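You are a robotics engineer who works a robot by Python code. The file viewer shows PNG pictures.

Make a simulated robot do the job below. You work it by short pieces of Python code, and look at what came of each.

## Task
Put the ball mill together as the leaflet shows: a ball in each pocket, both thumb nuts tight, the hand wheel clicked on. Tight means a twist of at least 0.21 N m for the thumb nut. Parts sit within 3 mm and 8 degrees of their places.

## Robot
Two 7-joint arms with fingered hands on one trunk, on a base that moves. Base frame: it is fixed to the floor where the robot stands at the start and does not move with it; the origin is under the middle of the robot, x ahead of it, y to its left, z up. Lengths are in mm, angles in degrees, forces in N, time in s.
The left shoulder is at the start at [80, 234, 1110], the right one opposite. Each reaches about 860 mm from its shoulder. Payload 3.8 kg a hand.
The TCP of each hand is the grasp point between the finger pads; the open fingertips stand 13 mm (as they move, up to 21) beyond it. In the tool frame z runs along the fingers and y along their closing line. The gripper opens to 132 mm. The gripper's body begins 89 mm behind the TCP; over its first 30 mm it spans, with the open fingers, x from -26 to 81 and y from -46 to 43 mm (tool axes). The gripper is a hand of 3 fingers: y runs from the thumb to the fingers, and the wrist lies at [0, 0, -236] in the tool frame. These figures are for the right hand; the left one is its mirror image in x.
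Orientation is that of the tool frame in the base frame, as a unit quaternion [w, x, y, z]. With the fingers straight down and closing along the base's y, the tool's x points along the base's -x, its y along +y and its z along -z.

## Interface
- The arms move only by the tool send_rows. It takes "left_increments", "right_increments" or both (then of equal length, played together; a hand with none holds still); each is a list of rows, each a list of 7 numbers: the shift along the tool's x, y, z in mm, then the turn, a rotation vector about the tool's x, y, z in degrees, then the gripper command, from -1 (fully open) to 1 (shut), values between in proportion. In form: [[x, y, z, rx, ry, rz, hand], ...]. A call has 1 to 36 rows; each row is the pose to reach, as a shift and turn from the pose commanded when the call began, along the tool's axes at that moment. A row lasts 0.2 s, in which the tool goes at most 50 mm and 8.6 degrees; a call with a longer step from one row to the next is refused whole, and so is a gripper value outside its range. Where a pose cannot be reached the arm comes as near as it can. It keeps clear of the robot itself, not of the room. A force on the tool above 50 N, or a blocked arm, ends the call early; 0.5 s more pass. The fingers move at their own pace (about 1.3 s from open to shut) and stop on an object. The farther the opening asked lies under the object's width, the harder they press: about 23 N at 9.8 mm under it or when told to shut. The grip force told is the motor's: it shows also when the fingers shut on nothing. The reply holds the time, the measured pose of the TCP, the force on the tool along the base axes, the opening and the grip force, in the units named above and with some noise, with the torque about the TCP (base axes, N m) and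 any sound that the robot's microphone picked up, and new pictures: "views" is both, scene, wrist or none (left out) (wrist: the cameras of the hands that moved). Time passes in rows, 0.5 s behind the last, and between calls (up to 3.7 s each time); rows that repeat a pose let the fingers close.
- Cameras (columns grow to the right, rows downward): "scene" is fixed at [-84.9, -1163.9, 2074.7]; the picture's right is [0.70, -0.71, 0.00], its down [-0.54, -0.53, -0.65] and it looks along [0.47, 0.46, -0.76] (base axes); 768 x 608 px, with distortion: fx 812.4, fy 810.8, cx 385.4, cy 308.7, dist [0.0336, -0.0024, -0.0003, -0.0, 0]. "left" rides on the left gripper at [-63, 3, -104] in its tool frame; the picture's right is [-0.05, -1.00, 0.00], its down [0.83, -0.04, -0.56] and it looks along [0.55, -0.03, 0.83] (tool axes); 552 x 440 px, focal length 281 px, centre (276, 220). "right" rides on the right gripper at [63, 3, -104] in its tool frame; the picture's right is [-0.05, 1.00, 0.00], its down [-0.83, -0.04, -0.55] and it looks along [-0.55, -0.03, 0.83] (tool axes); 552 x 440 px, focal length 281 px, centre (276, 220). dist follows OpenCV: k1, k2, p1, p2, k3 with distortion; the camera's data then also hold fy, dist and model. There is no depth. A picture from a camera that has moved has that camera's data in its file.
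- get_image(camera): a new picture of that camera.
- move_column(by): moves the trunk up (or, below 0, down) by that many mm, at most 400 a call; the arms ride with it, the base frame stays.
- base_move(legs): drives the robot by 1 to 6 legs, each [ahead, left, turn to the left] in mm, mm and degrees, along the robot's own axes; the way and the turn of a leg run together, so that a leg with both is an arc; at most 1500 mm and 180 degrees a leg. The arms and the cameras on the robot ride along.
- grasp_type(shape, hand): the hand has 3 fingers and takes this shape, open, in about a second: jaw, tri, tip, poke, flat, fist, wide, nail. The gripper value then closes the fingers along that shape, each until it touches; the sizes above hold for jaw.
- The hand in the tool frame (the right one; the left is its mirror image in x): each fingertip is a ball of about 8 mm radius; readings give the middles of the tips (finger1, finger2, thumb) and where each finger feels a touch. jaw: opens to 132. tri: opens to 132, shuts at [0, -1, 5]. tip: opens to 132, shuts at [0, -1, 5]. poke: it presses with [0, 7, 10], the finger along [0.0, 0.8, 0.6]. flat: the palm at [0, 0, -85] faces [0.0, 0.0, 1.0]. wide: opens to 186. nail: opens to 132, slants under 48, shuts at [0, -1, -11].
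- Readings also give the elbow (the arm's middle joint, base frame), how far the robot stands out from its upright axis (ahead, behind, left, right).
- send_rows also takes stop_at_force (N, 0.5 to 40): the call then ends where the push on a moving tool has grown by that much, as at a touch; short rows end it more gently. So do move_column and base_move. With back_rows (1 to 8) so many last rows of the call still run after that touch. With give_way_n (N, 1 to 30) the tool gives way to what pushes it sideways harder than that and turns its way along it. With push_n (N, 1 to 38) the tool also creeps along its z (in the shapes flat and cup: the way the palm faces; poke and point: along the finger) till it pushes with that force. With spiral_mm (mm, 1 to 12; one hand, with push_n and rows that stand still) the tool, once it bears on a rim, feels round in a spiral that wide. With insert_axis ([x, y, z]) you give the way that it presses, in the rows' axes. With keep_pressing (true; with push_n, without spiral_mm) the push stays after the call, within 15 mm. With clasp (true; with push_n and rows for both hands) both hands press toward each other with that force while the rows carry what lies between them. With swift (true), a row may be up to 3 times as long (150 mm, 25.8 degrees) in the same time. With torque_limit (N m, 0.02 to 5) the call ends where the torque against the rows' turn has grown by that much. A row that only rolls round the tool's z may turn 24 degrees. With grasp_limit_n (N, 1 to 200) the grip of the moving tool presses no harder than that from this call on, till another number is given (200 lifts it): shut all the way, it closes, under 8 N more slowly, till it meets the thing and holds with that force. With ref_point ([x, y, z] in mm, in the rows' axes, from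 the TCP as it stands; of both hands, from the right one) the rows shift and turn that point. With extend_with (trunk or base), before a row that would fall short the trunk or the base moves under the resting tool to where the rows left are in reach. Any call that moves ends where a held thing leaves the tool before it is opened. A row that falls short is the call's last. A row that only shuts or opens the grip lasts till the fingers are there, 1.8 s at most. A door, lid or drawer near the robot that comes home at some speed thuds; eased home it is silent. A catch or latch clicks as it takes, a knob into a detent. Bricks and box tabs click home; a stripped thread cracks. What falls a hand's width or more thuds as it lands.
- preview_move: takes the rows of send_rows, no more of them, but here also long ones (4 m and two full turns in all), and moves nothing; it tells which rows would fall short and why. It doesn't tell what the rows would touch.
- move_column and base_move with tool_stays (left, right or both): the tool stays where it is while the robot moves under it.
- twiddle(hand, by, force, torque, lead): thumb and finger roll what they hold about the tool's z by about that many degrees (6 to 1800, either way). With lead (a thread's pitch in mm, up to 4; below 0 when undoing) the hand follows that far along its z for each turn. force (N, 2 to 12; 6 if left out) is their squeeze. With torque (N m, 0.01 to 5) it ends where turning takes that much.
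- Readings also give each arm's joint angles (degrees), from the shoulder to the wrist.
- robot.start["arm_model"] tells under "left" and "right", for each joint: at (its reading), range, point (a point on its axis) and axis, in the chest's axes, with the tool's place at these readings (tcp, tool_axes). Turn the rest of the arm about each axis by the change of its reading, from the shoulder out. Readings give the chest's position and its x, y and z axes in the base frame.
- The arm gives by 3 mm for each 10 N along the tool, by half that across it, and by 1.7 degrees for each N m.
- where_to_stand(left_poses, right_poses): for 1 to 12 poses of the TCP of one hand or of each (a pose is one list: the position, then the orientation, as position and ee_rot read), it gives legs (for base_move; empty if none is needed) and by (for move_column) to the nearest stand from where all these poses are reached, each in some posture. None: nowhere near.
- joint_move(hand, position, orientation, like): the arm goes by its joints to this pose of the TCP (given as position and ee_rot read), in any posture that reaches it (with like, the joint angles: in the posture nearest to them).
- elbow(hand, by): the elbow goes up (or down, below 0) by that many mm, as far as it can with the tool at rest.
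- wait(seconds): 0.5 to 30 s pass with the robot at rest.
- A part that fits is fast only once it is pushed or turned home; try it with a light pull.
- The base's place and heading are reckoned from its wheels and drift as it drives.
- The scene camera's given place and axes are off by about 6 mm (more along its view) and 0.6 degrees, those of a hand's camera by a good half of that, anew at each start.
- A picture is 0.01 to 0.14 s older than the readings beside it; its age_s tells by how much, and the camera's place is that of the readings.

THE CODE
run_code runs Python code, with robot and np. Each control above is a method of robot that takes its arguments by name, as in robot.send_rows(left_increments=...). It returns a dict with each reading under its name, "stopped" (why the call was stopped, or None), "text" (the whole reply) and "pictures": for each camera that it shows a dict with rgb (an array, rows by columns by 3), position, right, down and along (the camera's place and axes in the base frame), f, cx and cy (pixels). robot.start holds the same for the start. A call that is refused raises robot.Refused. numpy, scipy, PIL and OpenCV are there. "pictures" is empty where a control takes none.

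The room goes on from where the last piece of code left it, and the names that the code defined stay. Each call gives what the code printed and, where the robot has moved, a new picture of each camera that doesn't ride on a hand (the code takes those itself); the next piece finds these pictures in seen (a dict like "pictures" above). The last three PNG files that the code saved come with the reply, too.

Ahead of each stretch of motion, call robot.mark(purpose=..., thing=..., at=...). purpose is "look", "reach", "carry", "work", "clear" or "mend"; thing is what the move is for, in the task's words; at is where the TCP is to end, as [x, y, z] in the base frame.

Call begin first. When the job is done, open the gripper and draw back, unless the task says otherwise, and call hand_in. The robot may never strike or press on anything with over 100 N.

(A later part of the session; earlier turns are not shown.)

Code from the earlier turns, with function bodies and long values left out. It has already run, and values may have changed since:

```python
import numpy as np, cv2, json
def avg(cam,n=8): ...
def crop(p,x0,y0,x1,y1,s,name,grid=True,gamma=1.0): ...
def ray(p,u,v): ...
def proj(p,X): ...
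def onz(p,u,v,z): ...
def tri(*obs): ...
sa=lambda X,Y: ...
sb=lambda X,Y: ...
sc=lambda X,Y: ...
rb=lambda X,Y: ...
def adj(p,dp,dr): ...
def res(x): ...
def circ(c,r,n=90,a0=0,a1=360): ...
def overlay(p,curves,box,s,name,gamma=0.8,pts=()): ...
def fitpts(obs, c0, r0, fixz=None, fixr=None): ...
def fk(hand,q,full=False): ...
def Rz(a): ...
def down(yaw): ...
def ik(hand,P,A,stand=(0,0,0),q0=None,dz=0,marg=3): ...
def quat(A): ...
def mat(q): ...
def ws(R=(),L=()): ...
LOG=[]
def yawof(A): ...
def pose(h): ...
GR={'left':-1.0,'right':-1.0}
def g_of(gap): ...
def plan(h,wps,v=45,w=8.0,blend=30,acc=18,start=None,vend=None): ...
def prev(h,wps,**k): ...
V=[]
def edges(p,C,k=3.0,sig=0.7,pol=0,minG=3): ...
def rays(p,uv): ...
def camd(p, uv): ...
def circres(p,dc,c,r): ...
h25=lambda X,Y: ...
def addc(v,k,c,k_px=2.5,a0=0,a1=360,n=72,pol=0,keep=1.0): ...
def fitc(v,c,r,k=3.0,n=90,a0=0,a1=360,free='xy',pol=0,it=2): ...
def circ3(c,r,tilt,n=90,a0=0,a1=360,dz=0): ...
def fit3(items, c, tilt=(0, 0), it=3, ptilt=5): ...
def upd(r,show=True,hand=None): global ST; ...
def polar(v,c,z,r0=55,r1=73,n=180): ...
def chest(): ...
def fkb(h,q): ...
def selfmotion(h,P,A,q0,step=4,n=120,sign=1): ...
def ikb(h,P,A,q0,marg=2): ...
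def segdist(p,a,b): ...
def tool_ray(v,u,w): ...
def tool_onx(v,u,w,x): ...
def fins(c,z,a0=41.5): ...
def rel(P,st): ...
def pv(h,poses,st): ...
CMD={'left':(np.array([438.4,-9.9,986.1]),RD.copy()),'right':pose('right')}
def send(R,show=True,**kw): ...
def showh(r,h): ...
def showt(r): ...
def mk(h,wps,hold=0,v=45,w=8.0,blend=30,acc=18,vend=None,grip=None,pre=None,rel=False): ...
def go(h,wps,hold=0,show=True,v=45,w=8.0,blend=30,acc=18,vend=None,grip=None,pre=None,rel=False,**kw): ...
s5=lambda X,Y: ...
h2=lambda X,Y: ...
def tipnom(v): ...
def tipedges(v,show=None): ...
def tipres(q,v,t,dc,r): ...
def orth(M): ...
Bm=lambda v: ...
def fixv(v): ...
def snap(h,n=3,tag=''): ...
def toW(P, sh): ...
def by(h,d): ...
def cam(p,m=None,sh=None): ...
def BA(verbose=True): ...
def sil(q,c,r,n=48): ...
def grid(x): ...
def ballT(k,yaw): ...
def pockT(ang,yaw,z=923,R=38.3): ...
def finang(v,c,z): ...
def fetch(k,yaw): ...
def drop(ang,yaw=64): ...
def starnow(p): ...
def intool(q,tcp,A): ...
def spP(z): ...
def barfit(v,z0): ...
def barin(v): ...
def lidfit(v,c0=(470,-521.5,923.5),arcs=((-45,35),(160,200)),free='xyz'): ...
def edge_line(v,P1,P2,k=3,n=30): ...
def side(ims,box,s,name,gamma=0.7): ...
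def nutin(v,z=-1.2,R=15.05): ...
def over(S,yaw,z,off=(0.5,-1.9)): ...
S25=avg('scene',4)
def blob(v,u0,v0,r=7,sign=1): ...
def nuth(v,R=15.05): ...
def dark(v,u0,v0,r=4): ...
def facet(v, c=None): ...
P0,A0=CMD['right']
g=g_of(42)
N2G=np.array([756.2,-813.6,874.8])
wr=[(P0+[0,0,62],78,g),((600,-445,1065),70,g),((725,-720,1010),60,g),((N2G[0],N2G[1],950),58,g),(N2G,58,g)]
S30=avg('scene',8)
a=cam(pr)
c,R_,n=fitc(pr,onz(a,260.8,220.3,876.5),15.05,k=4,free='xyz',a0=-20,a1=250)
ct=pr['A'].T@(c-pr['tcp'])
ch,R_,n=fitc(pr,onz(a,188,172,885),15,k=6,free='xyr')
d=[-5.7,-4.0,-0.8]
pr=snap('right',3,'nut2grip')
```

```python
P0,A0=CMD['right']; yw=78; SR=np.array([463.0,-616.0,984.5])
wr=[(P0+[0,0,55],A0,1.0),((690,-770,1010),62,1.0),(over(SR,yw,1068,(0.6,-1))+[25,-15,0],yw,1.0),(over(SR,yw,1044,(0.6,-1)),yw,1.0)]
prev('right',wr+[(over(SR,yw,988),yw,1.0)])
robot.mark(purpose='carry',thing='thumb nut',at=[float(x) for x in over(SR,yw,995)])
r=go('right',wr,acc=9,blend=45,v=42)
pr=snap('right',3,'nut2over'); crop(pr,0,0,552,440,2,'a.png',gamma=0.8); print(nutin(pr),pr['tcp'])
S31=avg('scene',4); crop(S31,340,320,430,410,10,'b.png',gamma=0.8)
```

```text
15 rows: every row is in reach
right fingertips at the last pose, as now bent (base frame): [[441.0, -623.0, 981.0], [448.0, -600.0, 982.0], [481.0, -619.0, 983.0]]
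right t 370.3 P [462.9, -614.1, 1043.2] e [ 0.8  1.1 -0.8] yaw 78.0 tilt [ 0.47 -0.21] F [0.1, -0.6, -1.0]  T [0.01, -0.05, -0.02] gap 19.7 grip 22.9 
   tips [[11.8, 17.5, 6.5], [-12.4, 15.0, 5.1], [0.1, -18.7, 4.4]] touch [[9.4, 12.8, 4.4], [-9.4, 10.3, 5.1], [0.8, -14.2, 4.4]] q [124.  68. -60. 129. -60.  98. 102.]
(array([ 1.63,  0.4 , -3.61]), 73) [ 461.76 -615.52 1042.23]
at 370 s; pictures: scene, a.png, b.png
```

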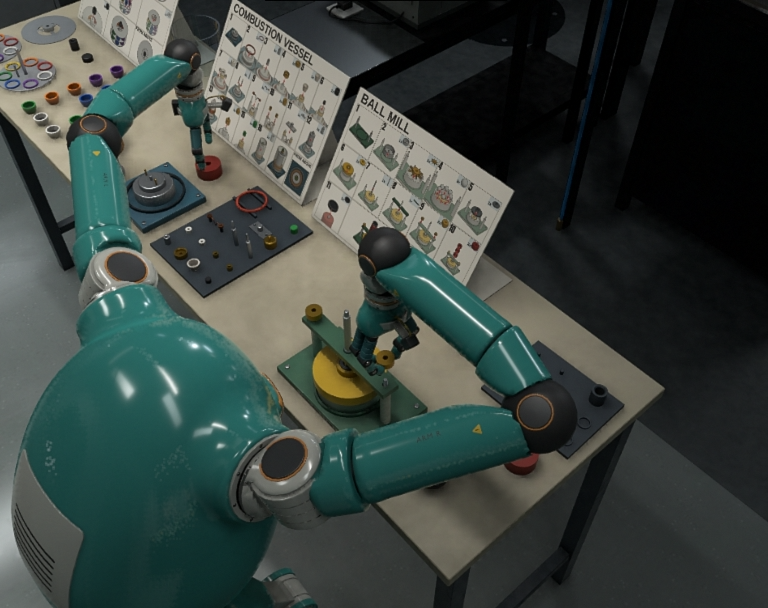

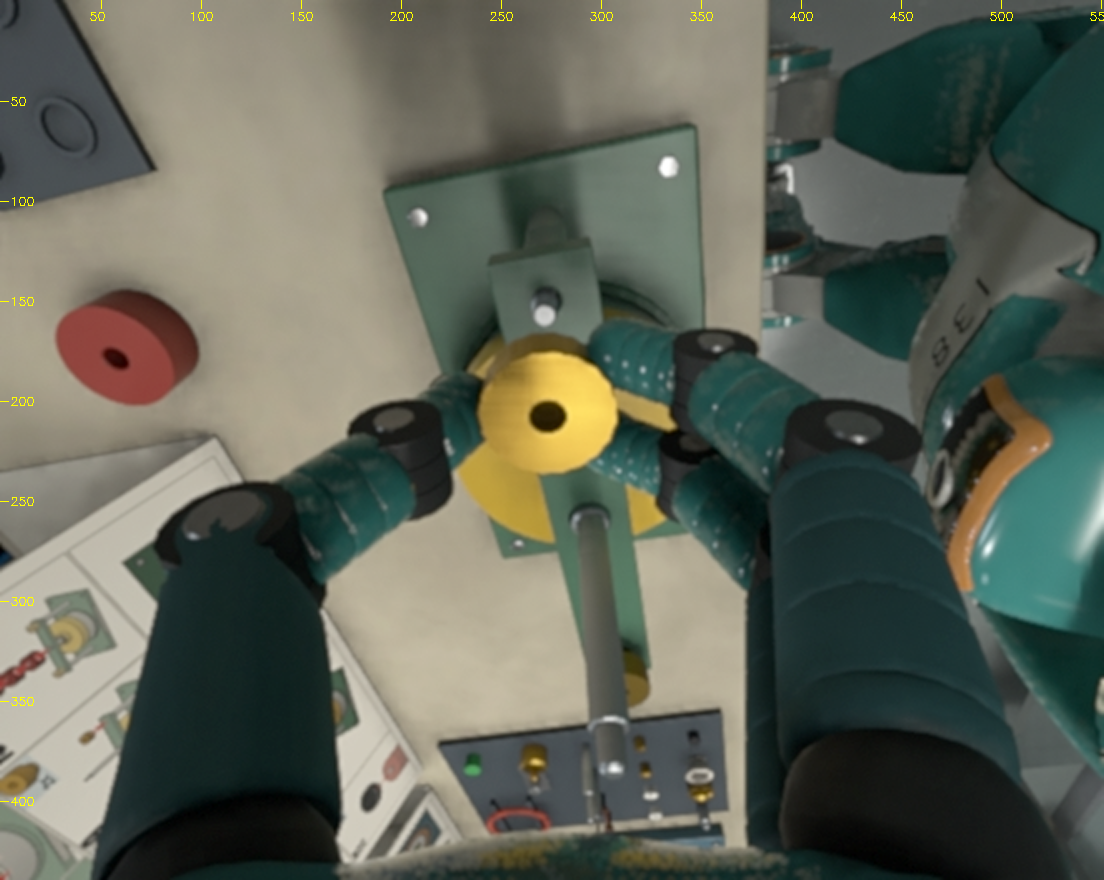

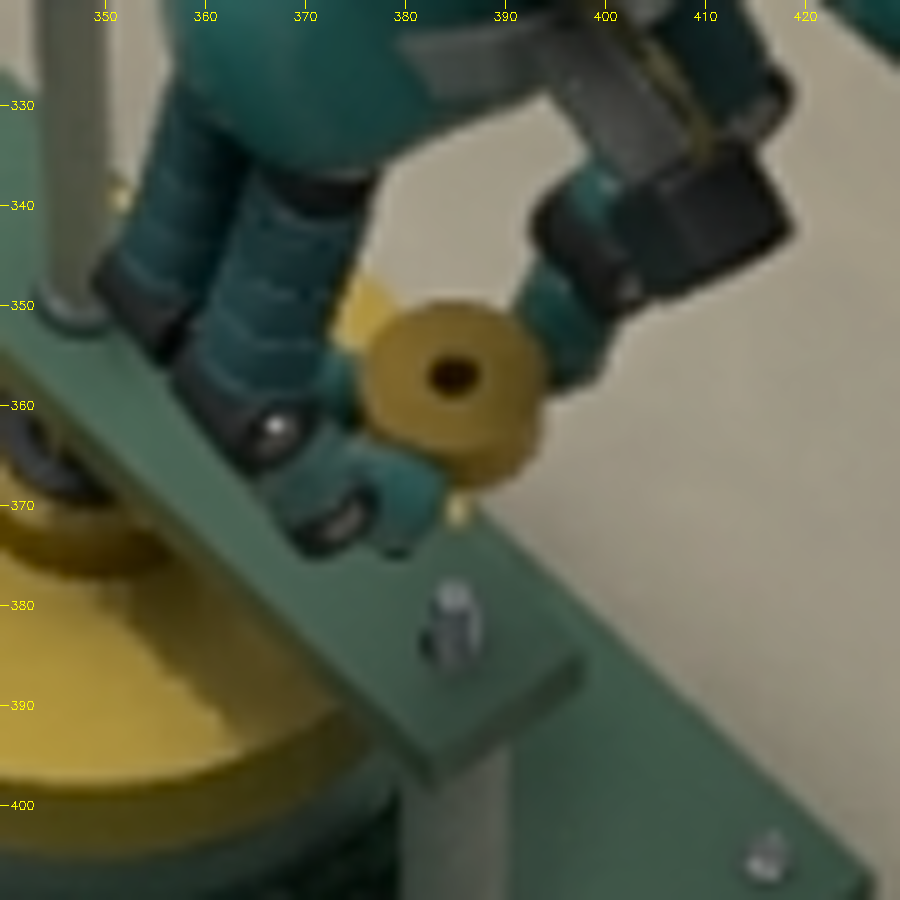

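```python
pr=snap('right',8,'nut2over'); a=cam(pr); A=pr['A']
crop(pr,285,305,345,365,14,'a.png',gamma=0.6)
for z in (969,971,973):
    W=[]
    for nm,p1,p2 in (('bar+x',(245,132),(252,166)),('bar-x',(295.5,124),(300.5,156))):
        E=edge_line(pr,onz(a,*p1,z),onz(a,*p2,z),n=14); T=(E-[463,-616,0])@down(-94.1); W.append(T[:,1].mean())
    print(z,'width',W[0]-W[1],W)
B=np.array([onz(a,*blob(pr,209,108),868),onz(a,*blob(pr,333.5,83),868)]); print(B,np.linalg.norm(B[0]-B[1]))
uv=blob(pr,271.5,156.5); print(uv)
for z in (983,984,985): X=onz(a,*uv,z); print(z,X,A.T@(X-pr['tcp']))
c,R_,n=fitc(pr,pr['tcp']+A@[0.8,0.3,-2.5],15.05,free='xyz',a0=-20,a1=200); print('nut',c,n,A.T@(c-pr['tcp']))
hu=blob(pr,273.5,207.5,12,-1); print(hu,onz(a,*hu,c[2]))
y,f=fit3([(pr,15.05,0,-20,200,2),(pr,15.05,-12,225,290,2)],c,ptilt=20); print(y,f)
s=cam(S31); print('scene nut',onz(s,*dark(S31,384.5,356.5),c[2]),'stud',onz(s,384.9+.5,379.2+.5,984))
overlay(a,[circ3(y[:3],15.05,y[3:],70),circ3(y[:3],15.05,y[3:],70,0,360,-12)],(230,135,320,245),8,'b.png')
```

```text
969 width 34.1807984419937 [np.float64(15.815563755410839), np.float64(-18.36523468658286)]
971 width 33.80263514184476 [np.float64(15.48172153027837), np.float64(-18.32091361156639)]
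973 width 33.42447184169579 [np.float64(15.1478793051459), np.float64(-18.276592536549888)]
[[ 519.08 -636.2   868.  ]
 [ 402.04 -627.25  868.  ]] 117.39019937782916
(np.float64(272.2758754863813), np.float64(158.0089494163424))
983 [ 462.65 -615.97  983.  ] [ 0.17 -0.54 59.24]
984 [ 462.54 -616.34  984.  ] [ 0.56 -0.51 58.24]
985 [ 462.43 -616.71  985.  ] [ 0.95 -0.49 57.24]
nut [ 461.21 -616.53 1045.29] 80 [ 1.1   0.3  -3.05]
(np.float64(273.5241652650038), np.float64(208.32816805640053)) [ 461.29 -616.83 1045.29]
[ 461.3  -615.68 1044.35   -0.79   -1.44] 0.9333333333333333
scene nut [ 463.83 -612.72 1045.29] stud [ 464.48 -611.92  984.  ]
at 370 s; pictures: a.png, b.png
```

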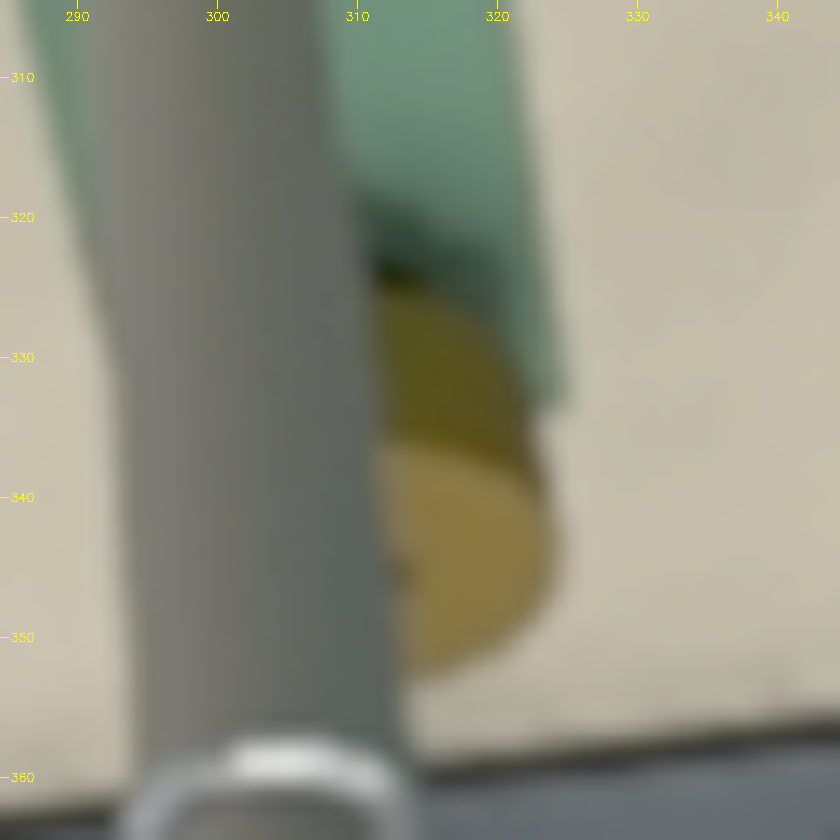

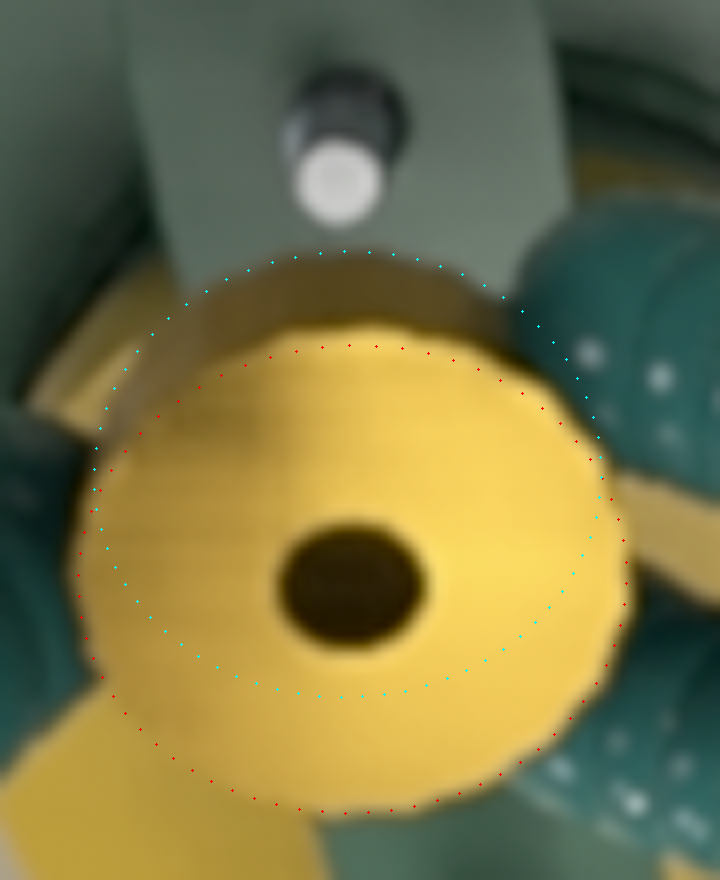

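```python
P=by('right',[1.0,1.0,0])
r=go('right',[((P[0],P[1],1030),yw,1.0),((P[0],P[1],1008),yw,1.0)],v=14,acc=6,blend=8,vend=8,show=False)
r=go('right',[((P[0],P[1],982),yw,1.0)],v=2.5,acc=2,stop_at_force=2.5)
pr=snap('right',3,'nut2on'); crop(pr,150,60,400,380,3,'a.png',gamma=0.8); print(nutin(pr,-3.4),pr['tcp'])
S32=avg('scene',6); crop(S32,355,345,415,405,14,'b.png',gamma=0.7); print(dark(S32,384.5,374,3))
```

```text
right t 373.4 P [463.5, -614.3, 995.9] e [0. 0. 0.] yaw 78.0 tilt [ 0.14 -0.18] F [0.5, -0.4, 0.7]  T [-0.03, 0.09, 0.03] gap 19.6 grip 23.1 
   tips [[11.6, 16.6, 4.7], [-12.4, 15.0, 5.1], [0.1, -18.7, 4.4]] touch [[9.6, 11.8, 4.6], [-9.2, 10.6, 5.5], [0.5, -13.7, 3.8]] q [119.  67. -63. 133. -66.  94. 103.]
   TEXT: ["stopped in row 7 (right hand): the force on the tool changed by as much as was asked; the commanded pose now lies on the row's line, as far along as the tool got"]
(array([ 1.02,  0.06, -2.81]), 85) [ 462.4  -616.5   995.45]
[385.56 375.07]
at 373 s; pictures: scene, a.png, b.png
```

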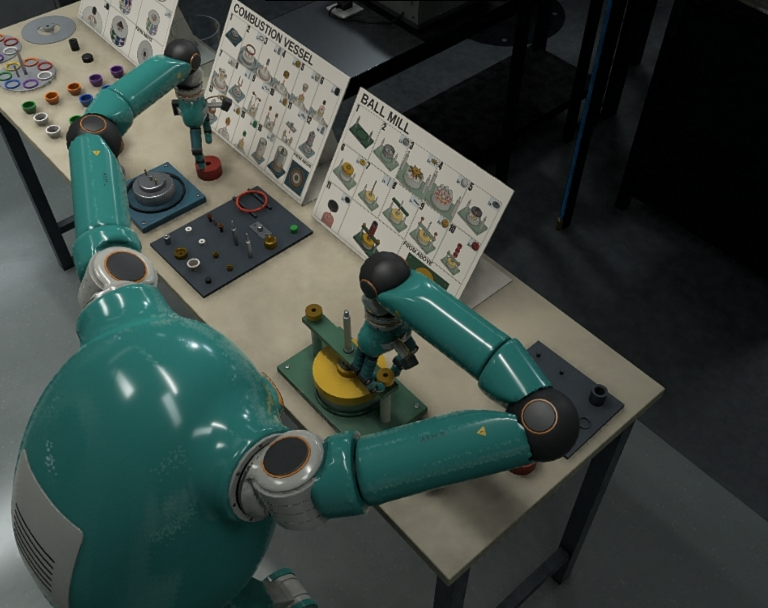

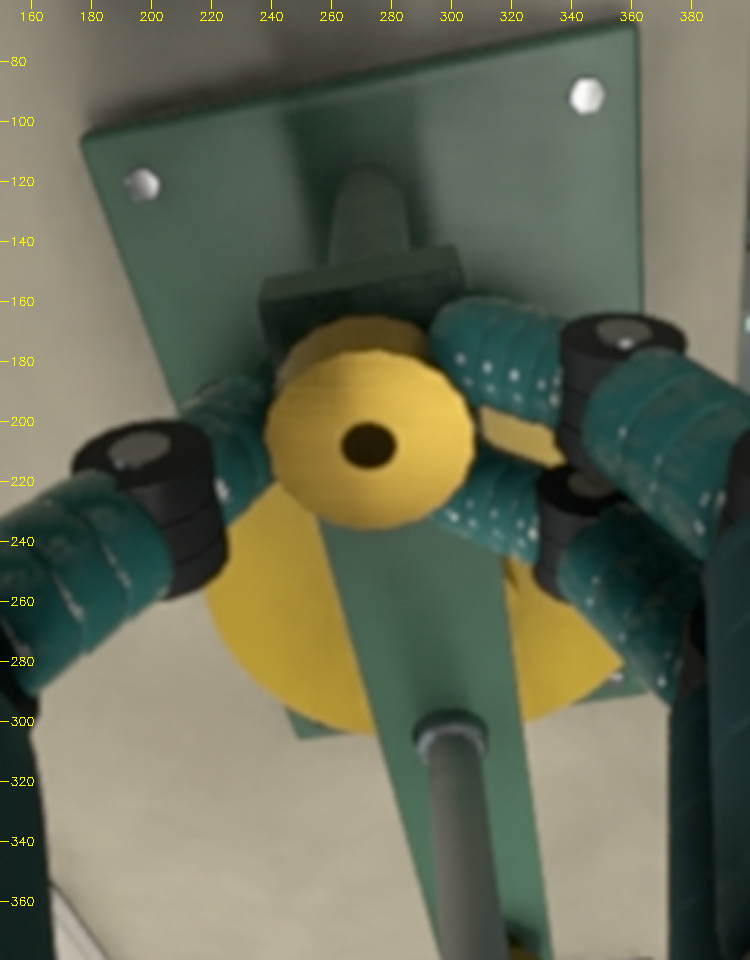

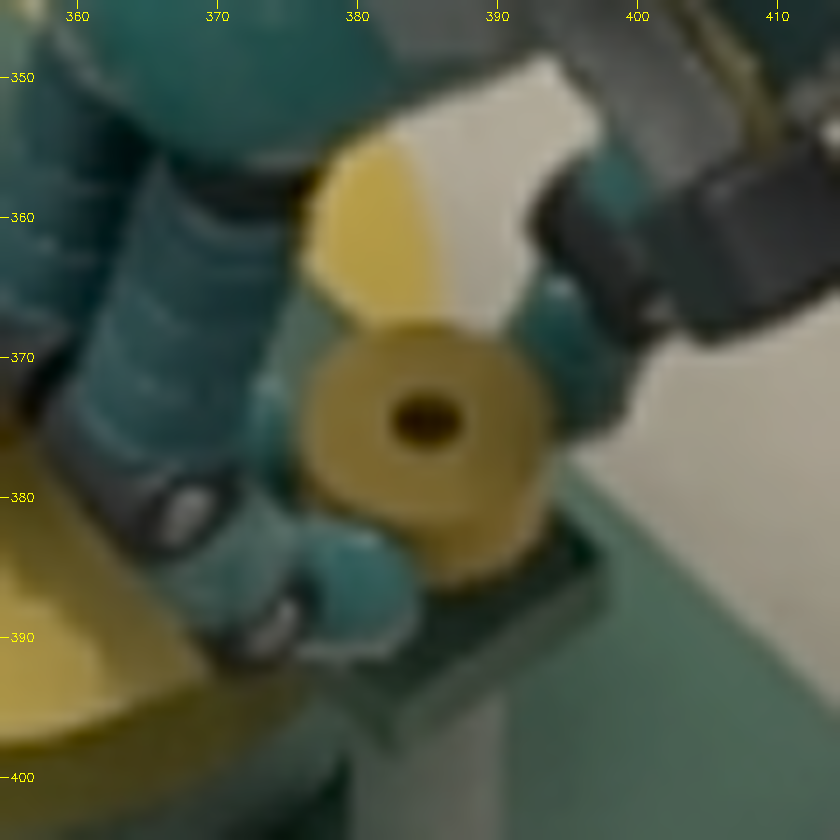

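```python
robot.mark(purpose='work',thing='thumb nut',at=[463.5,-614.3,990])
r=robot.twiddle(hand='right',by=1800,force=6,torque=0.28,lead=1.25); upd(r,hand='right'); CMD['right']=pose('right'); print(r['stopped'],r['text'][-120:])
pr=snap('right',3,'nut2t1'); crop(pr,150,60,400,380,3,'a.png',gamma=0.8); print(nutin(pr,-2.5),pr['tcp'])
S33=avg('scene',8); crop(S33,355,345,415,405,14,'b.png',gamma=0.7); print(dark(S33,384.5,376,3))
```

```text
right t 440.6 P [463.2, -616.5, 989.9] yaw 28.0 tilt [ 0.33 -0.86] F [0.6, -0.7, -0.3] [-0.3, -0.24, 0.15] T [0.03, 0.02, 0.04] gap 28.0 grip 0.1 
   tips [[12.1, 21.5, 5.5], [-12.0, 22.9, 4.4], [-0.2, -23.4, 5.0]] touch None q [111.  64. -54. 133. -69. 100. 156.]
   TEXT: ['fingers rolled: 1130.0', 'strokes: 7']
None t axes: [[0.9117, -0.0616, -0.4063], [0.0674, 0.9977, 0.0], [0.4054, -0.0274, 0.9137]]
fingers rolled: 1130.0
strokes: 7
(array([-0.87,  0.97, -2.05]), 73) [ 464.22 -616.9   991.27]
[385.49 376.43]
at 441 s; pictures: scene, a.png, b.png
```

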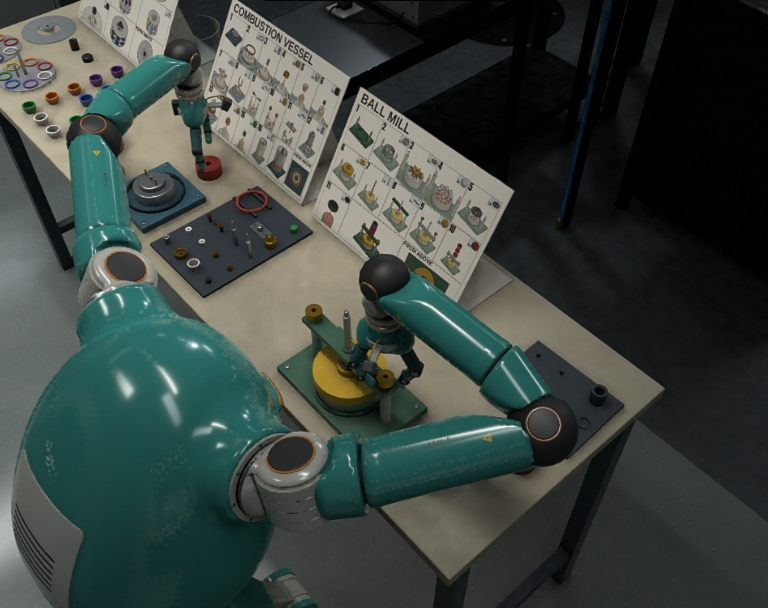

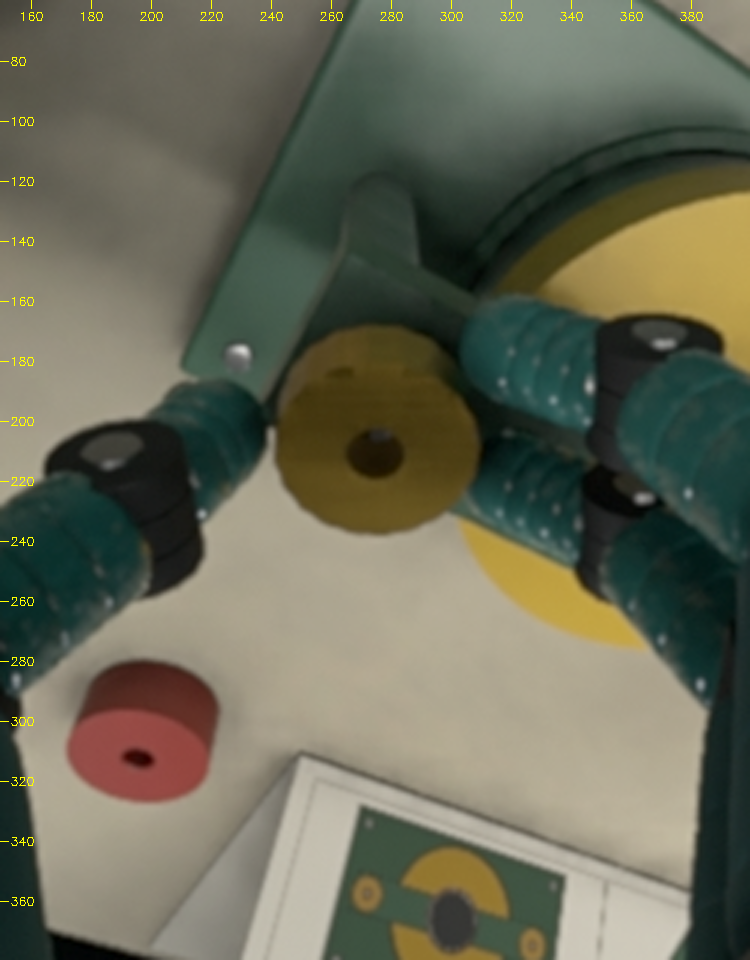

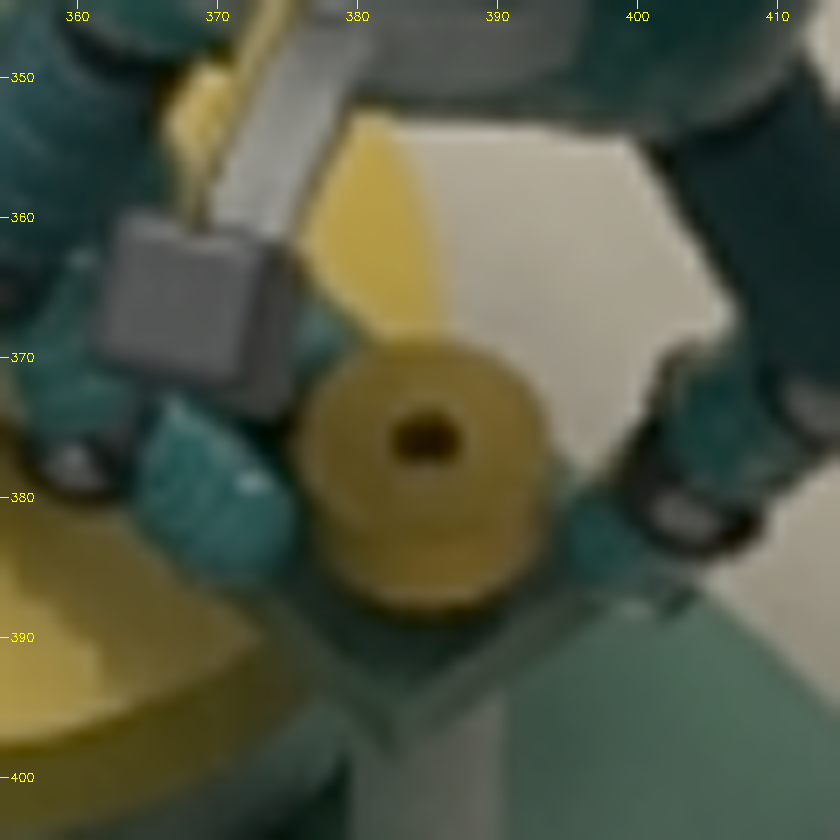

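```python
r=robot.twiddle(hand='right',by=1080,force=6,torque=0.28,lead=1.25); upd(r,hand='right'); CMD['right']=pose('right'); print(r['stopped'],r['text'][-120:])
pr=snap('right',3,'nut2t2'); crop(pr,150,60,400,380,3,'a.png',gamma=0.8); print(nutin(pr,-2.5),pr['tcp'])
S34=avg('scene',8); crop(S34,355,345,415,405,14,'b.png',gamma=0.7); print(dark(S34,384.5,376.5,3))
```

```text
right t 508.9 P [438.4, -615.7, 988.9] yaw 26.0 tilt [-1.01 -0.7 ] F [-1.7, 1.7, 0.3] [-3.18, 2.83, 0.04] T [0.01, 0.04, 0.02] gap 0.2 grip 23.3 
   tips [[11.7, -3.1, 3.2], [-11.4, 6.5, 1.9], [0.3, -1.8, 0.8]] touch [None, [-11.3, 2.2, 1.8], None] q [114.  65. -56. 137. -65.  97. 161.]
   TEXT: ['fingers rolled: 320.0', 'strokes: 8']
the grip shut on nothing [0.0674, 0.9977, -0.0002], [0.4109, -0.0276, 0.9113]]
fingers rolled: 320.0
strokes: 8
stopped: the grip shut on nothing
(array([ 1.77,  0.15, -2.52]), 21) [ 437.5  -615.53  988.6 ]
[384.07 377.68]
at 509 s; pictures: scene, a.png, b.png
```

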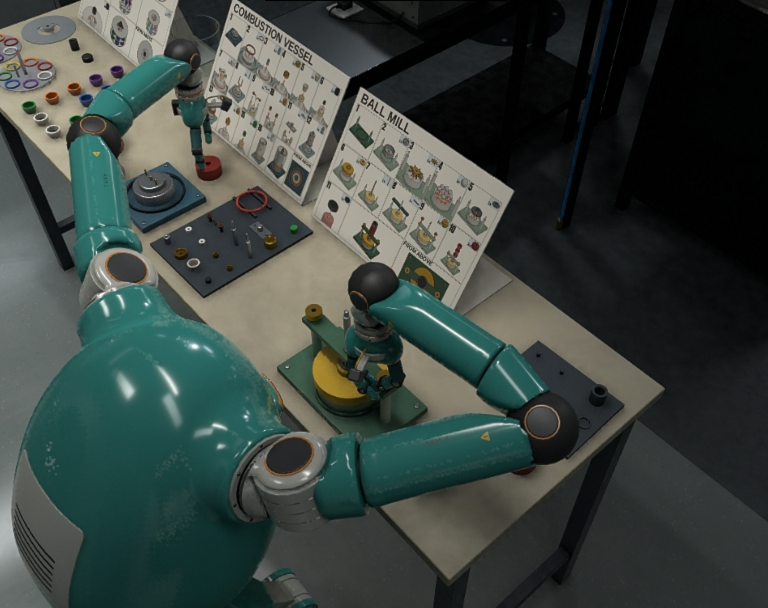

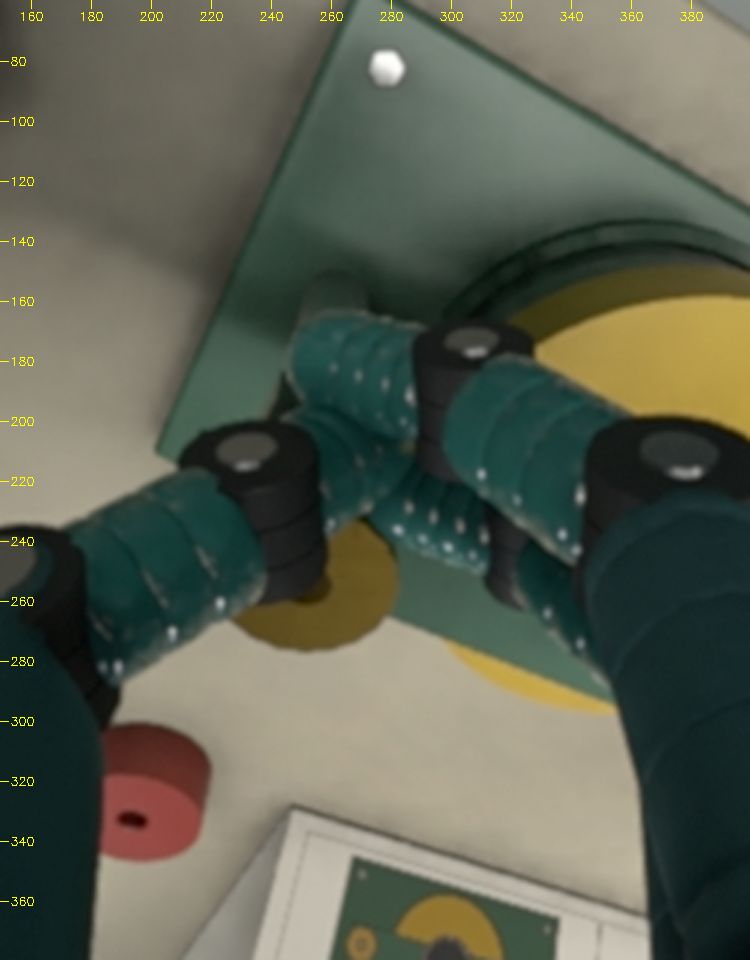

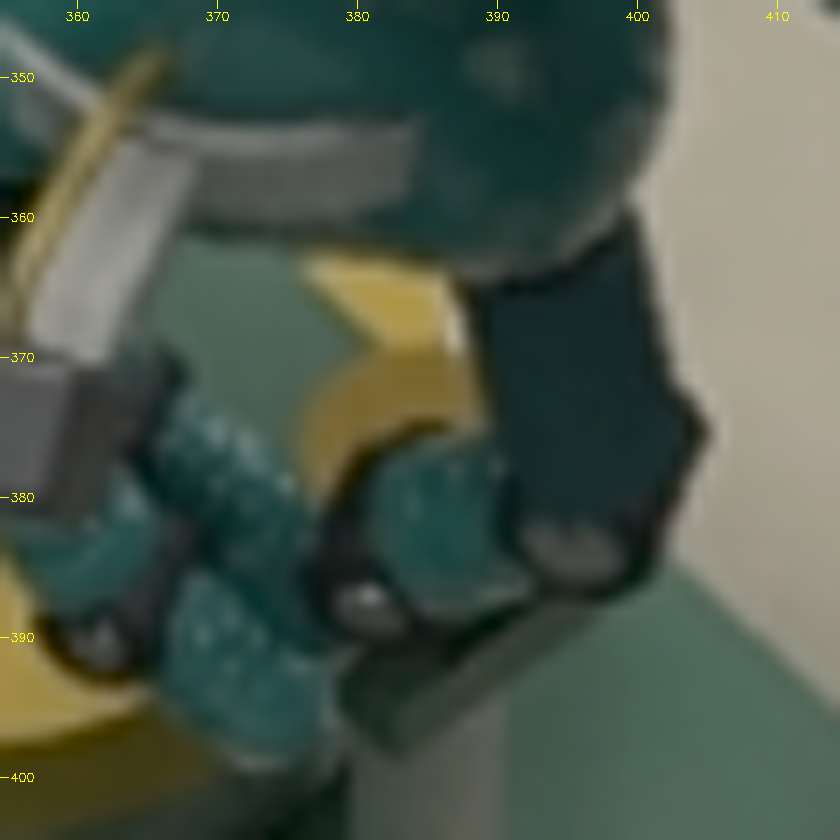

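```python
robot.mark(purpose='mend',thing='thumb nut',at=[463,-616,990])
GR['right']=1.0; g=g_of(46); P0,A0=CMD['right']
r=send({'right':[[1.5,1.0,-1,0,0,0,1.0],[3,1.0,-1.5,0,0,0,g_of(15)],[3,1,-1.5,0,0,0,g_of(30)],[3,1,-1.5,0,0,0,g],[3,1,-1.5,0,0,0,g]]})
CMD['right']=pose('right')
pr=snap('right',3,'nut2off'); a=cam(pr); crop(pr,150,100,400,380,3,'a.png',gamma=0.7)
c,R_,n=fitc(pr,np.array([463.0,-616.2,992.0]),15.05,k=6,free='xy'); c,R_,n=fitc(pr,c,15.05,free='xyz'); print(c,n,pr['tcp'],pr['A'].T@(c-pr['tcp']))
overlay(a,[circ(c,15.05)],(150,100,400,380),3,'a.png')
```

```text
right t 511.0 P [436.2, -617.2, 989.6] e [ 0.9 -1.1 -0.9] yaw 25.8 tilt [-0.99 -0.81] F [0.6, 0.1, 0.7] [0.19, 0.04, -0.11] T [-0.02, -0.02, -0.01] gap 45.2 grip 0.1 
   tips [[11.9, 31.2, 4.7], [-12.5, 29.9, 5.0], [0.0, -32.5, 4.5]] touch None q [115.  66. -56. 138. -64.  97. 162.]
[ 464.55 -615.29  990.46] 84 [ 434.98 -616.87  989.34] [-27.28 -11.46  -1.61]
at 511 s; pictures: scene, a.png
```

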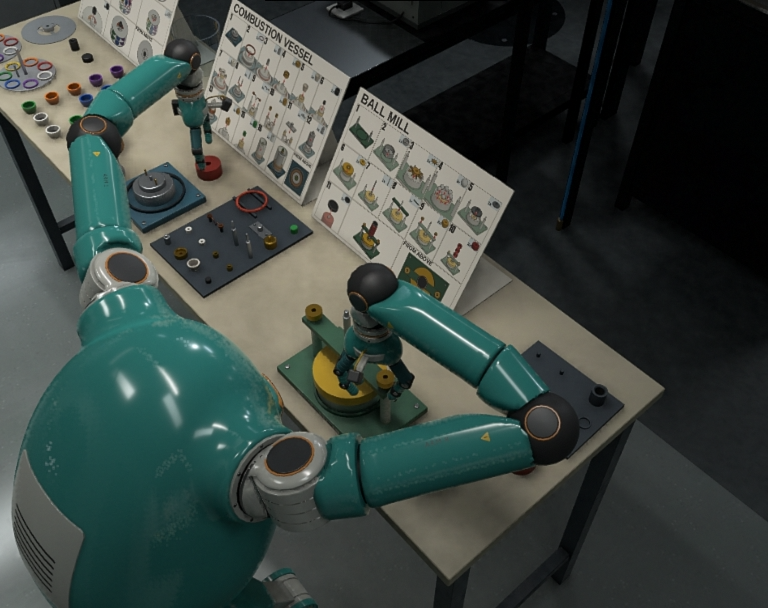

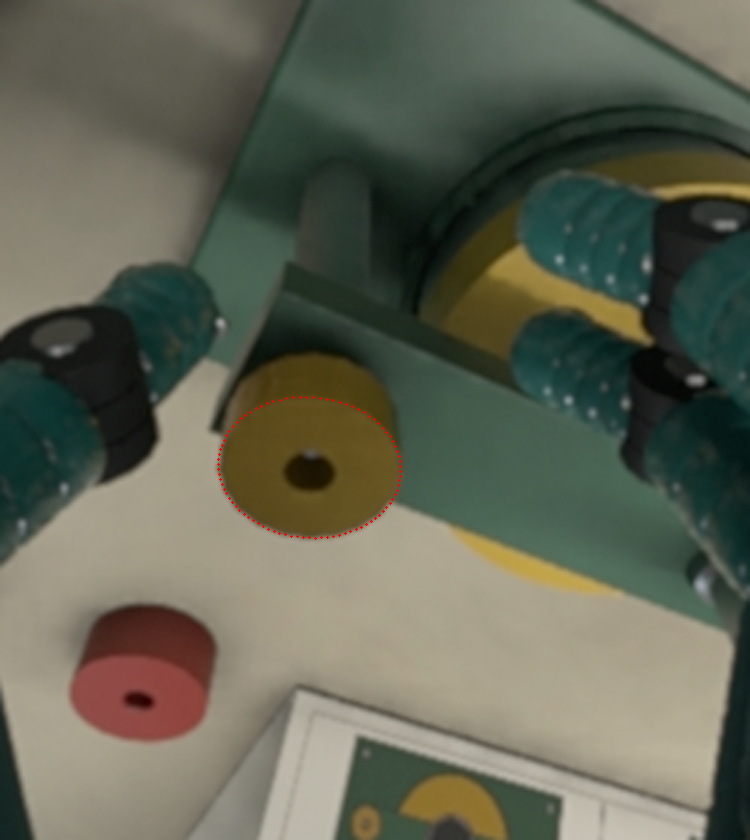

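```python
NC=CMD['right'][0]+(c-pr['tcp']); yw=140
Pn=over(NC,yw,NC[2]-1.0,(0,-1.5))
r=go('right',[(np.r_[NC[:2],NC[2]-0.5],45,g),(Pn,yw,g_of(42))],v=30,w=8.3,acc=12,blend=10)
pr=snap('right',3,'nut2re'); crop(pr,150,100,400,380,3,'a.png',gamma=0.7); print(nutin(pr),facet(pr)[20])
```

```text
right t 514.7 P [464.0, -616.1, 991.0] e [-0.8  0.7  1.3] yaw 139.9 tilt [-0.18  0.19] F [0.8, 0.6, 0.4]  T [-0.02, 0.01, -0.01] gap 42.1 grip 0.0 
   tips [[11.4, 29.9, 5.1], [-11.6, 28.9, 4.5], [0.3, -29.7, 4.2]] touch None q [108.  63. -51. 133. -69. 102.  44.]
(array([-1.56, -0.16, -1.94]), 80) (np.float64(0.047), np.float64(2.29))
at 515 s; pictures: scene, a.png
```

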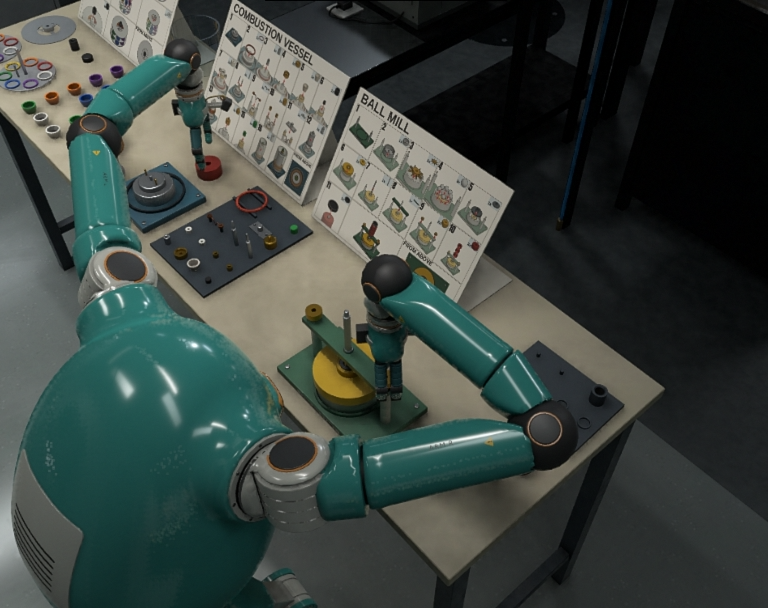

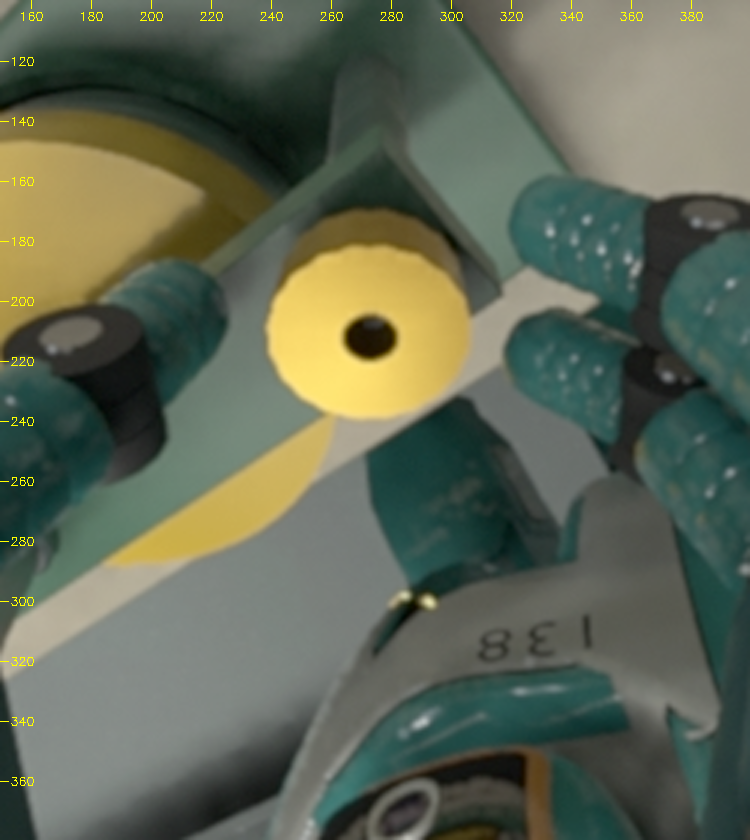

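```python
robot.mark(purpose='work',thing='thumb nut',at=[464,-616,990])
d=[-1.5,1.0,0]
r=send({'right':[d+[0,0,0,GR['right']],d+[0,0,0,1.0],d+[0,0,0,1.0]]})
p1=snap('right',3,'nut2g'); ni=nutin(p1,-2)[0]; print(ni,facet(p1)[20])
rows=[[0,0,0.25*(i+1)/30,0,0,3.5*(i+1),1.0] for i in range(30)]
r=robot.send_rows(right_increments=rows,torque_limit=0.24,ref_point=[float(ni[0]),float(ni[1]),0]); upd(r,hand='right'); CMD['right']=pose('right'); print(r['stopped'])
p2=snap('right',3,'nut2chk'); print(nutin(p2,-2),facet(p2)[20],yawof(p2['A'])); crop(p2,150,100,400,380,3,'a.png',gamma=0.7)
```

```text
right t 516.5 P [461.0, -617.3, 990.0] e [-2.  -0.7  0.3] yaw 139.9 tilt [-0.18  0.19] F [-1.2, -0.1, -0.1] [-0.76, -0.06, 0.18] T [0.02, 0.02, 0.08] gap 22.4 grip 21.3 
   tips [[11.6, 16.0, 4.4], [-11.2, 14.0, 5.0], [0.1, -22.3, 3.3]] touch [[10.1, 9.7, 5.0], [-9.0, 8.5, 5.2], [2.2, -16.5, 3.1]] q [108.  63. -51. 134. -69. 102.  45.]
[ 0.92 -1.75 -3.39] (np.float64(0.053), np.float64(1.35))
right t 519.9 P [462.3, -618.7, 990.3] yaw 113.6 tilt [-0.22 -0.13] F [1.4, -2.9, 0.4]  T [-0.01, 0.06, 0.23] gap 21.5 grip 23.3 
   tips [[12.3, 12.5, 4.7], [-12.1, 16.6, 4.9], [0.0, -20.2, 2.6]] touch [[8.1, 9.2, 3.8], [-7.7, 12.2, 4.9], [0.0, -14.5, 3.6]] q [110.  64. -54. 134. -69. 100.  70.]
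   TEXT: ['stopped in row 9 (right hand): the torque grew by the amount asked; the commanded pose is now the measured one']
stopped in row 9 (right hand): the torque grew by the amount asked; the commanded pose is now the measured one
(array([-1.78, -1.63, -3.71]), 85) (np.float64(0.056), np.float64(0.86)) 113.47967312623096
at 520 s; pictures: scene, a.png
```

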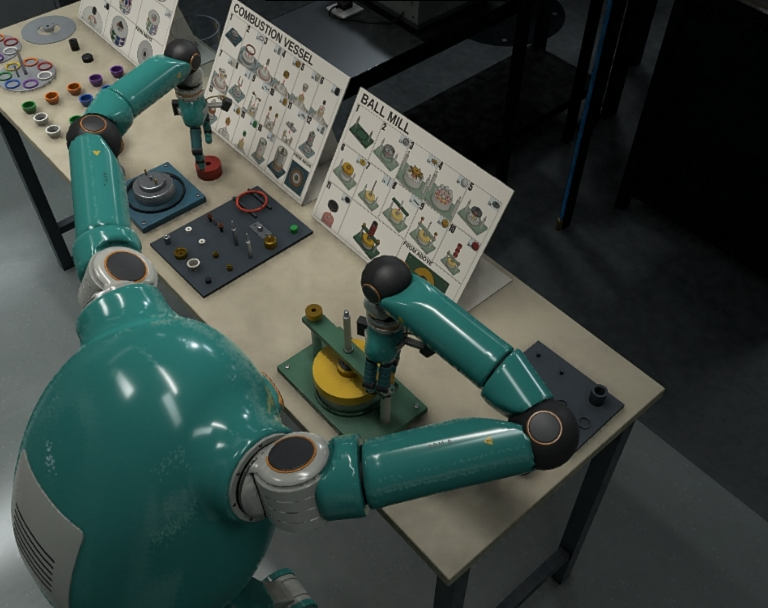

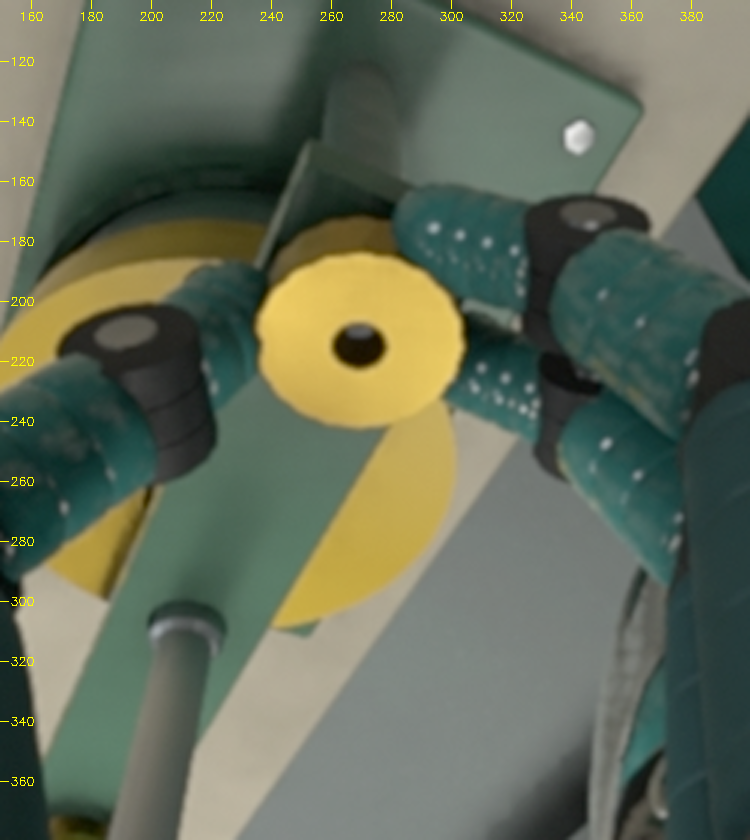

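```python
rows=[[0,0,0,0,0,1.0*(i+1),1.0] for i in range(9)]
r=robot.send_rows(right_increments=rows,torque_limit=0.12,ref_point=[-1.8,-1.6,0]); upd(r,hand='right'); CMD['right']=pose('right'); print(r['stopped'])
p3=snap('right',3,'nut2chk2'); print(nutin(p3,-3),facet(p3)[20],yawof(p3['A']))
side([[w for w in V if w.get('tag')=='nut1chk2'][-1],p3],(225,160,310,250),6,'a.png',gamma=0.8)
```

```text
right t 521.6 P [462.5, -619.0, 990.2] yaw 110.7 tilt [-0.1  -0.35] F [0.1, -0.9, 0.1]  T [0.01, 0.02, 0.28] gap 21.5 grip 22.8 
   tips [[12.3, 12.5, 4.7], [-12.1, 16.6, 4.9], [0.0, -20.2, 2.6]] touch [[8.0, 7.6, 3.5], [-7.9, 11.9, 4.6], [-0.3, -14.3, 2.9]] q [110.  64. -54. 133. -69. 100.  73.]
   TEXT: ['stopped in row 5 (right hand): the torque grew by the amount asked; the commanded pose is now the measured one']
stopped in row 5 (right hand): the torque grew by the amount asked; the commanded pose is now the measured one
(array([-2.03, -1.53, -3.93]), 85) (np.float64(0.051), np.float64(0.63)) 110.64450378137154
at 522 s; pictures: scene, t.png, a.png
```

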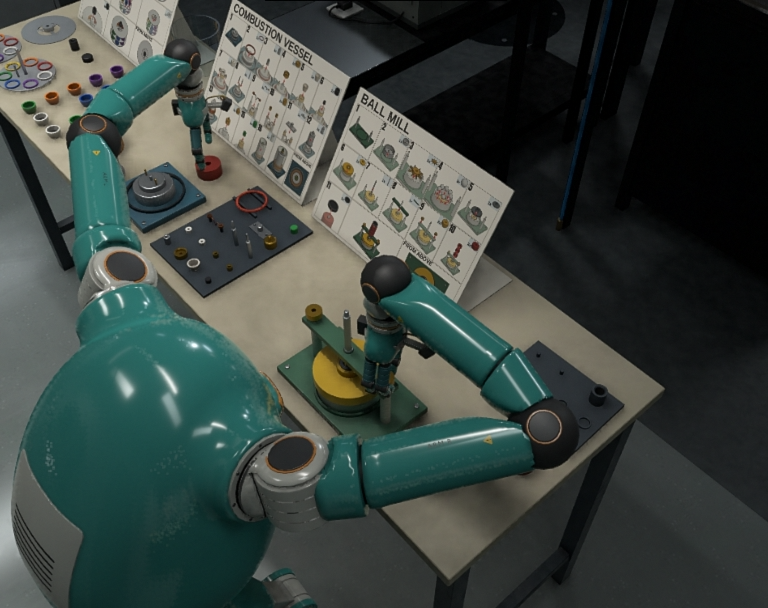

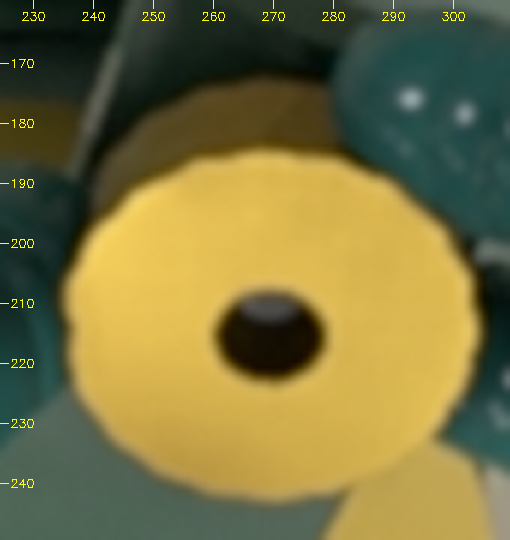

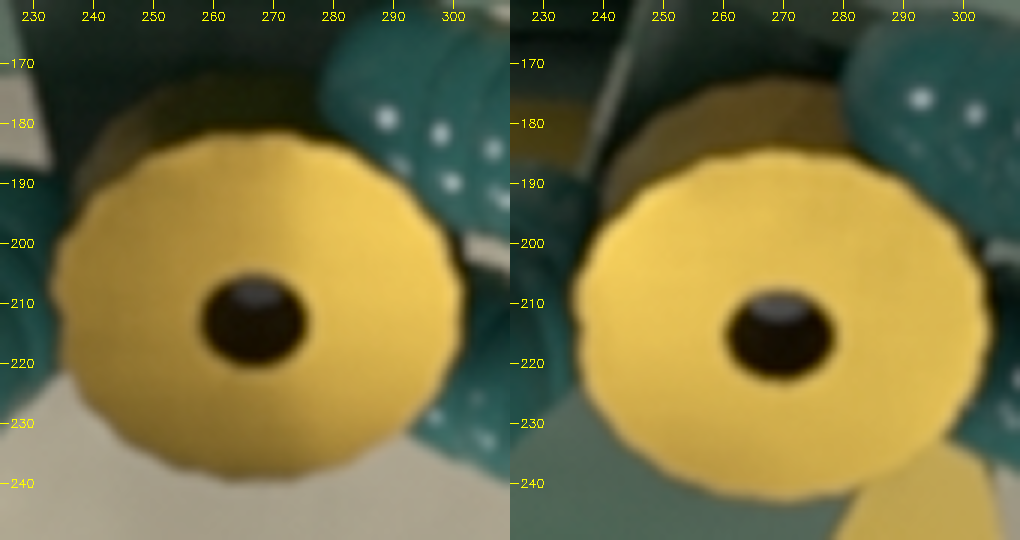

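```python
print([ (l['time'],{k:v for k,v in l.items() if 'sound' in k or 'hear' in k}) for l in LOG if any('sound' in k or 'hear' in k for k in l)])
print([ (l['time'],ln) for l in LOG for ln in l['text'].split('\n') if any(w in ln.lower() for w in ('sound','crack','click','thud'))])
def getv(t): return [w for w in V if w.get('tag')==t][-1]
v=getv('nut2over'); print('w1',fitc(v,onz(cam(v),57.5,178.5,876.6),28.8,free='xy',a0=-60,a1=100),fitc(v,onz(cam(v),57.5,178.5,876.6),28.8,free='xy'))
v=getv('spover2'); print('w1',fitc(v,onz(cam(v),57.5,144.5,876.6),28.8,free='xy'))
pl=snap('left',4,'w3hover2'); b=cam(pl)
c,R_,n=fitc(pl,onz(b,281,168,876.6),28.8,k=4,free='xyz'); print('w3',c,n,pl['tcp'],pl['A'].T@(c-pl['tcp']),CMD['left'][0]); 
print('hole',fitc(pl,c,7,free='xyr'))
for h in (22,24,25,26,28): print(h,fitc(pl,c-[0,0,h],28.8,free='xy',a0=-75,a1=-5)[0]-c)
crop(pl,210,85,350,225,7,'a.png',gamma=0.8)
s=cam(S30); crop(S25,400,425,550,505,8,'b.png',gamma=0.55)
print(onz(s,521,452,876.6),onz(s,473,339,876.6),onz(s,431.5,470.5,878))
```

```text
[]
[]
w1 (array([ 701.05, -612.52,  876.6 ]), 28.8, 90) (array([ 701.05, -612.44,  876.6 ]), 28.8, 84)
w1 (array([ 704.49, -612.46,  876.6 ]), 28.8, 85)
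w3 [667.28 151.66 876.33] 86 [661.58 155.41 912.22] [-6.79  0.81 35.89] [662.7 154.5 915. ]
hole (array([667.17, 151.78, 876.33]), 7.13, 90)
22 [  0.82  -0.42 -22.  ]
24 [  0.52  -0.26 -24.  ]
25 [  0.37  -0.17 -25.  ]
26 [  0.23  -0.09 -26.  ]
28 [ -0.07   0.07 -28.  ]
[ 574.15 -824.63  876.6 ] [ 701.73 -608.37  876.6 ] [ 441.49 -742.28  878.  ]
at 522 s; pictures: a.png, b.png
```

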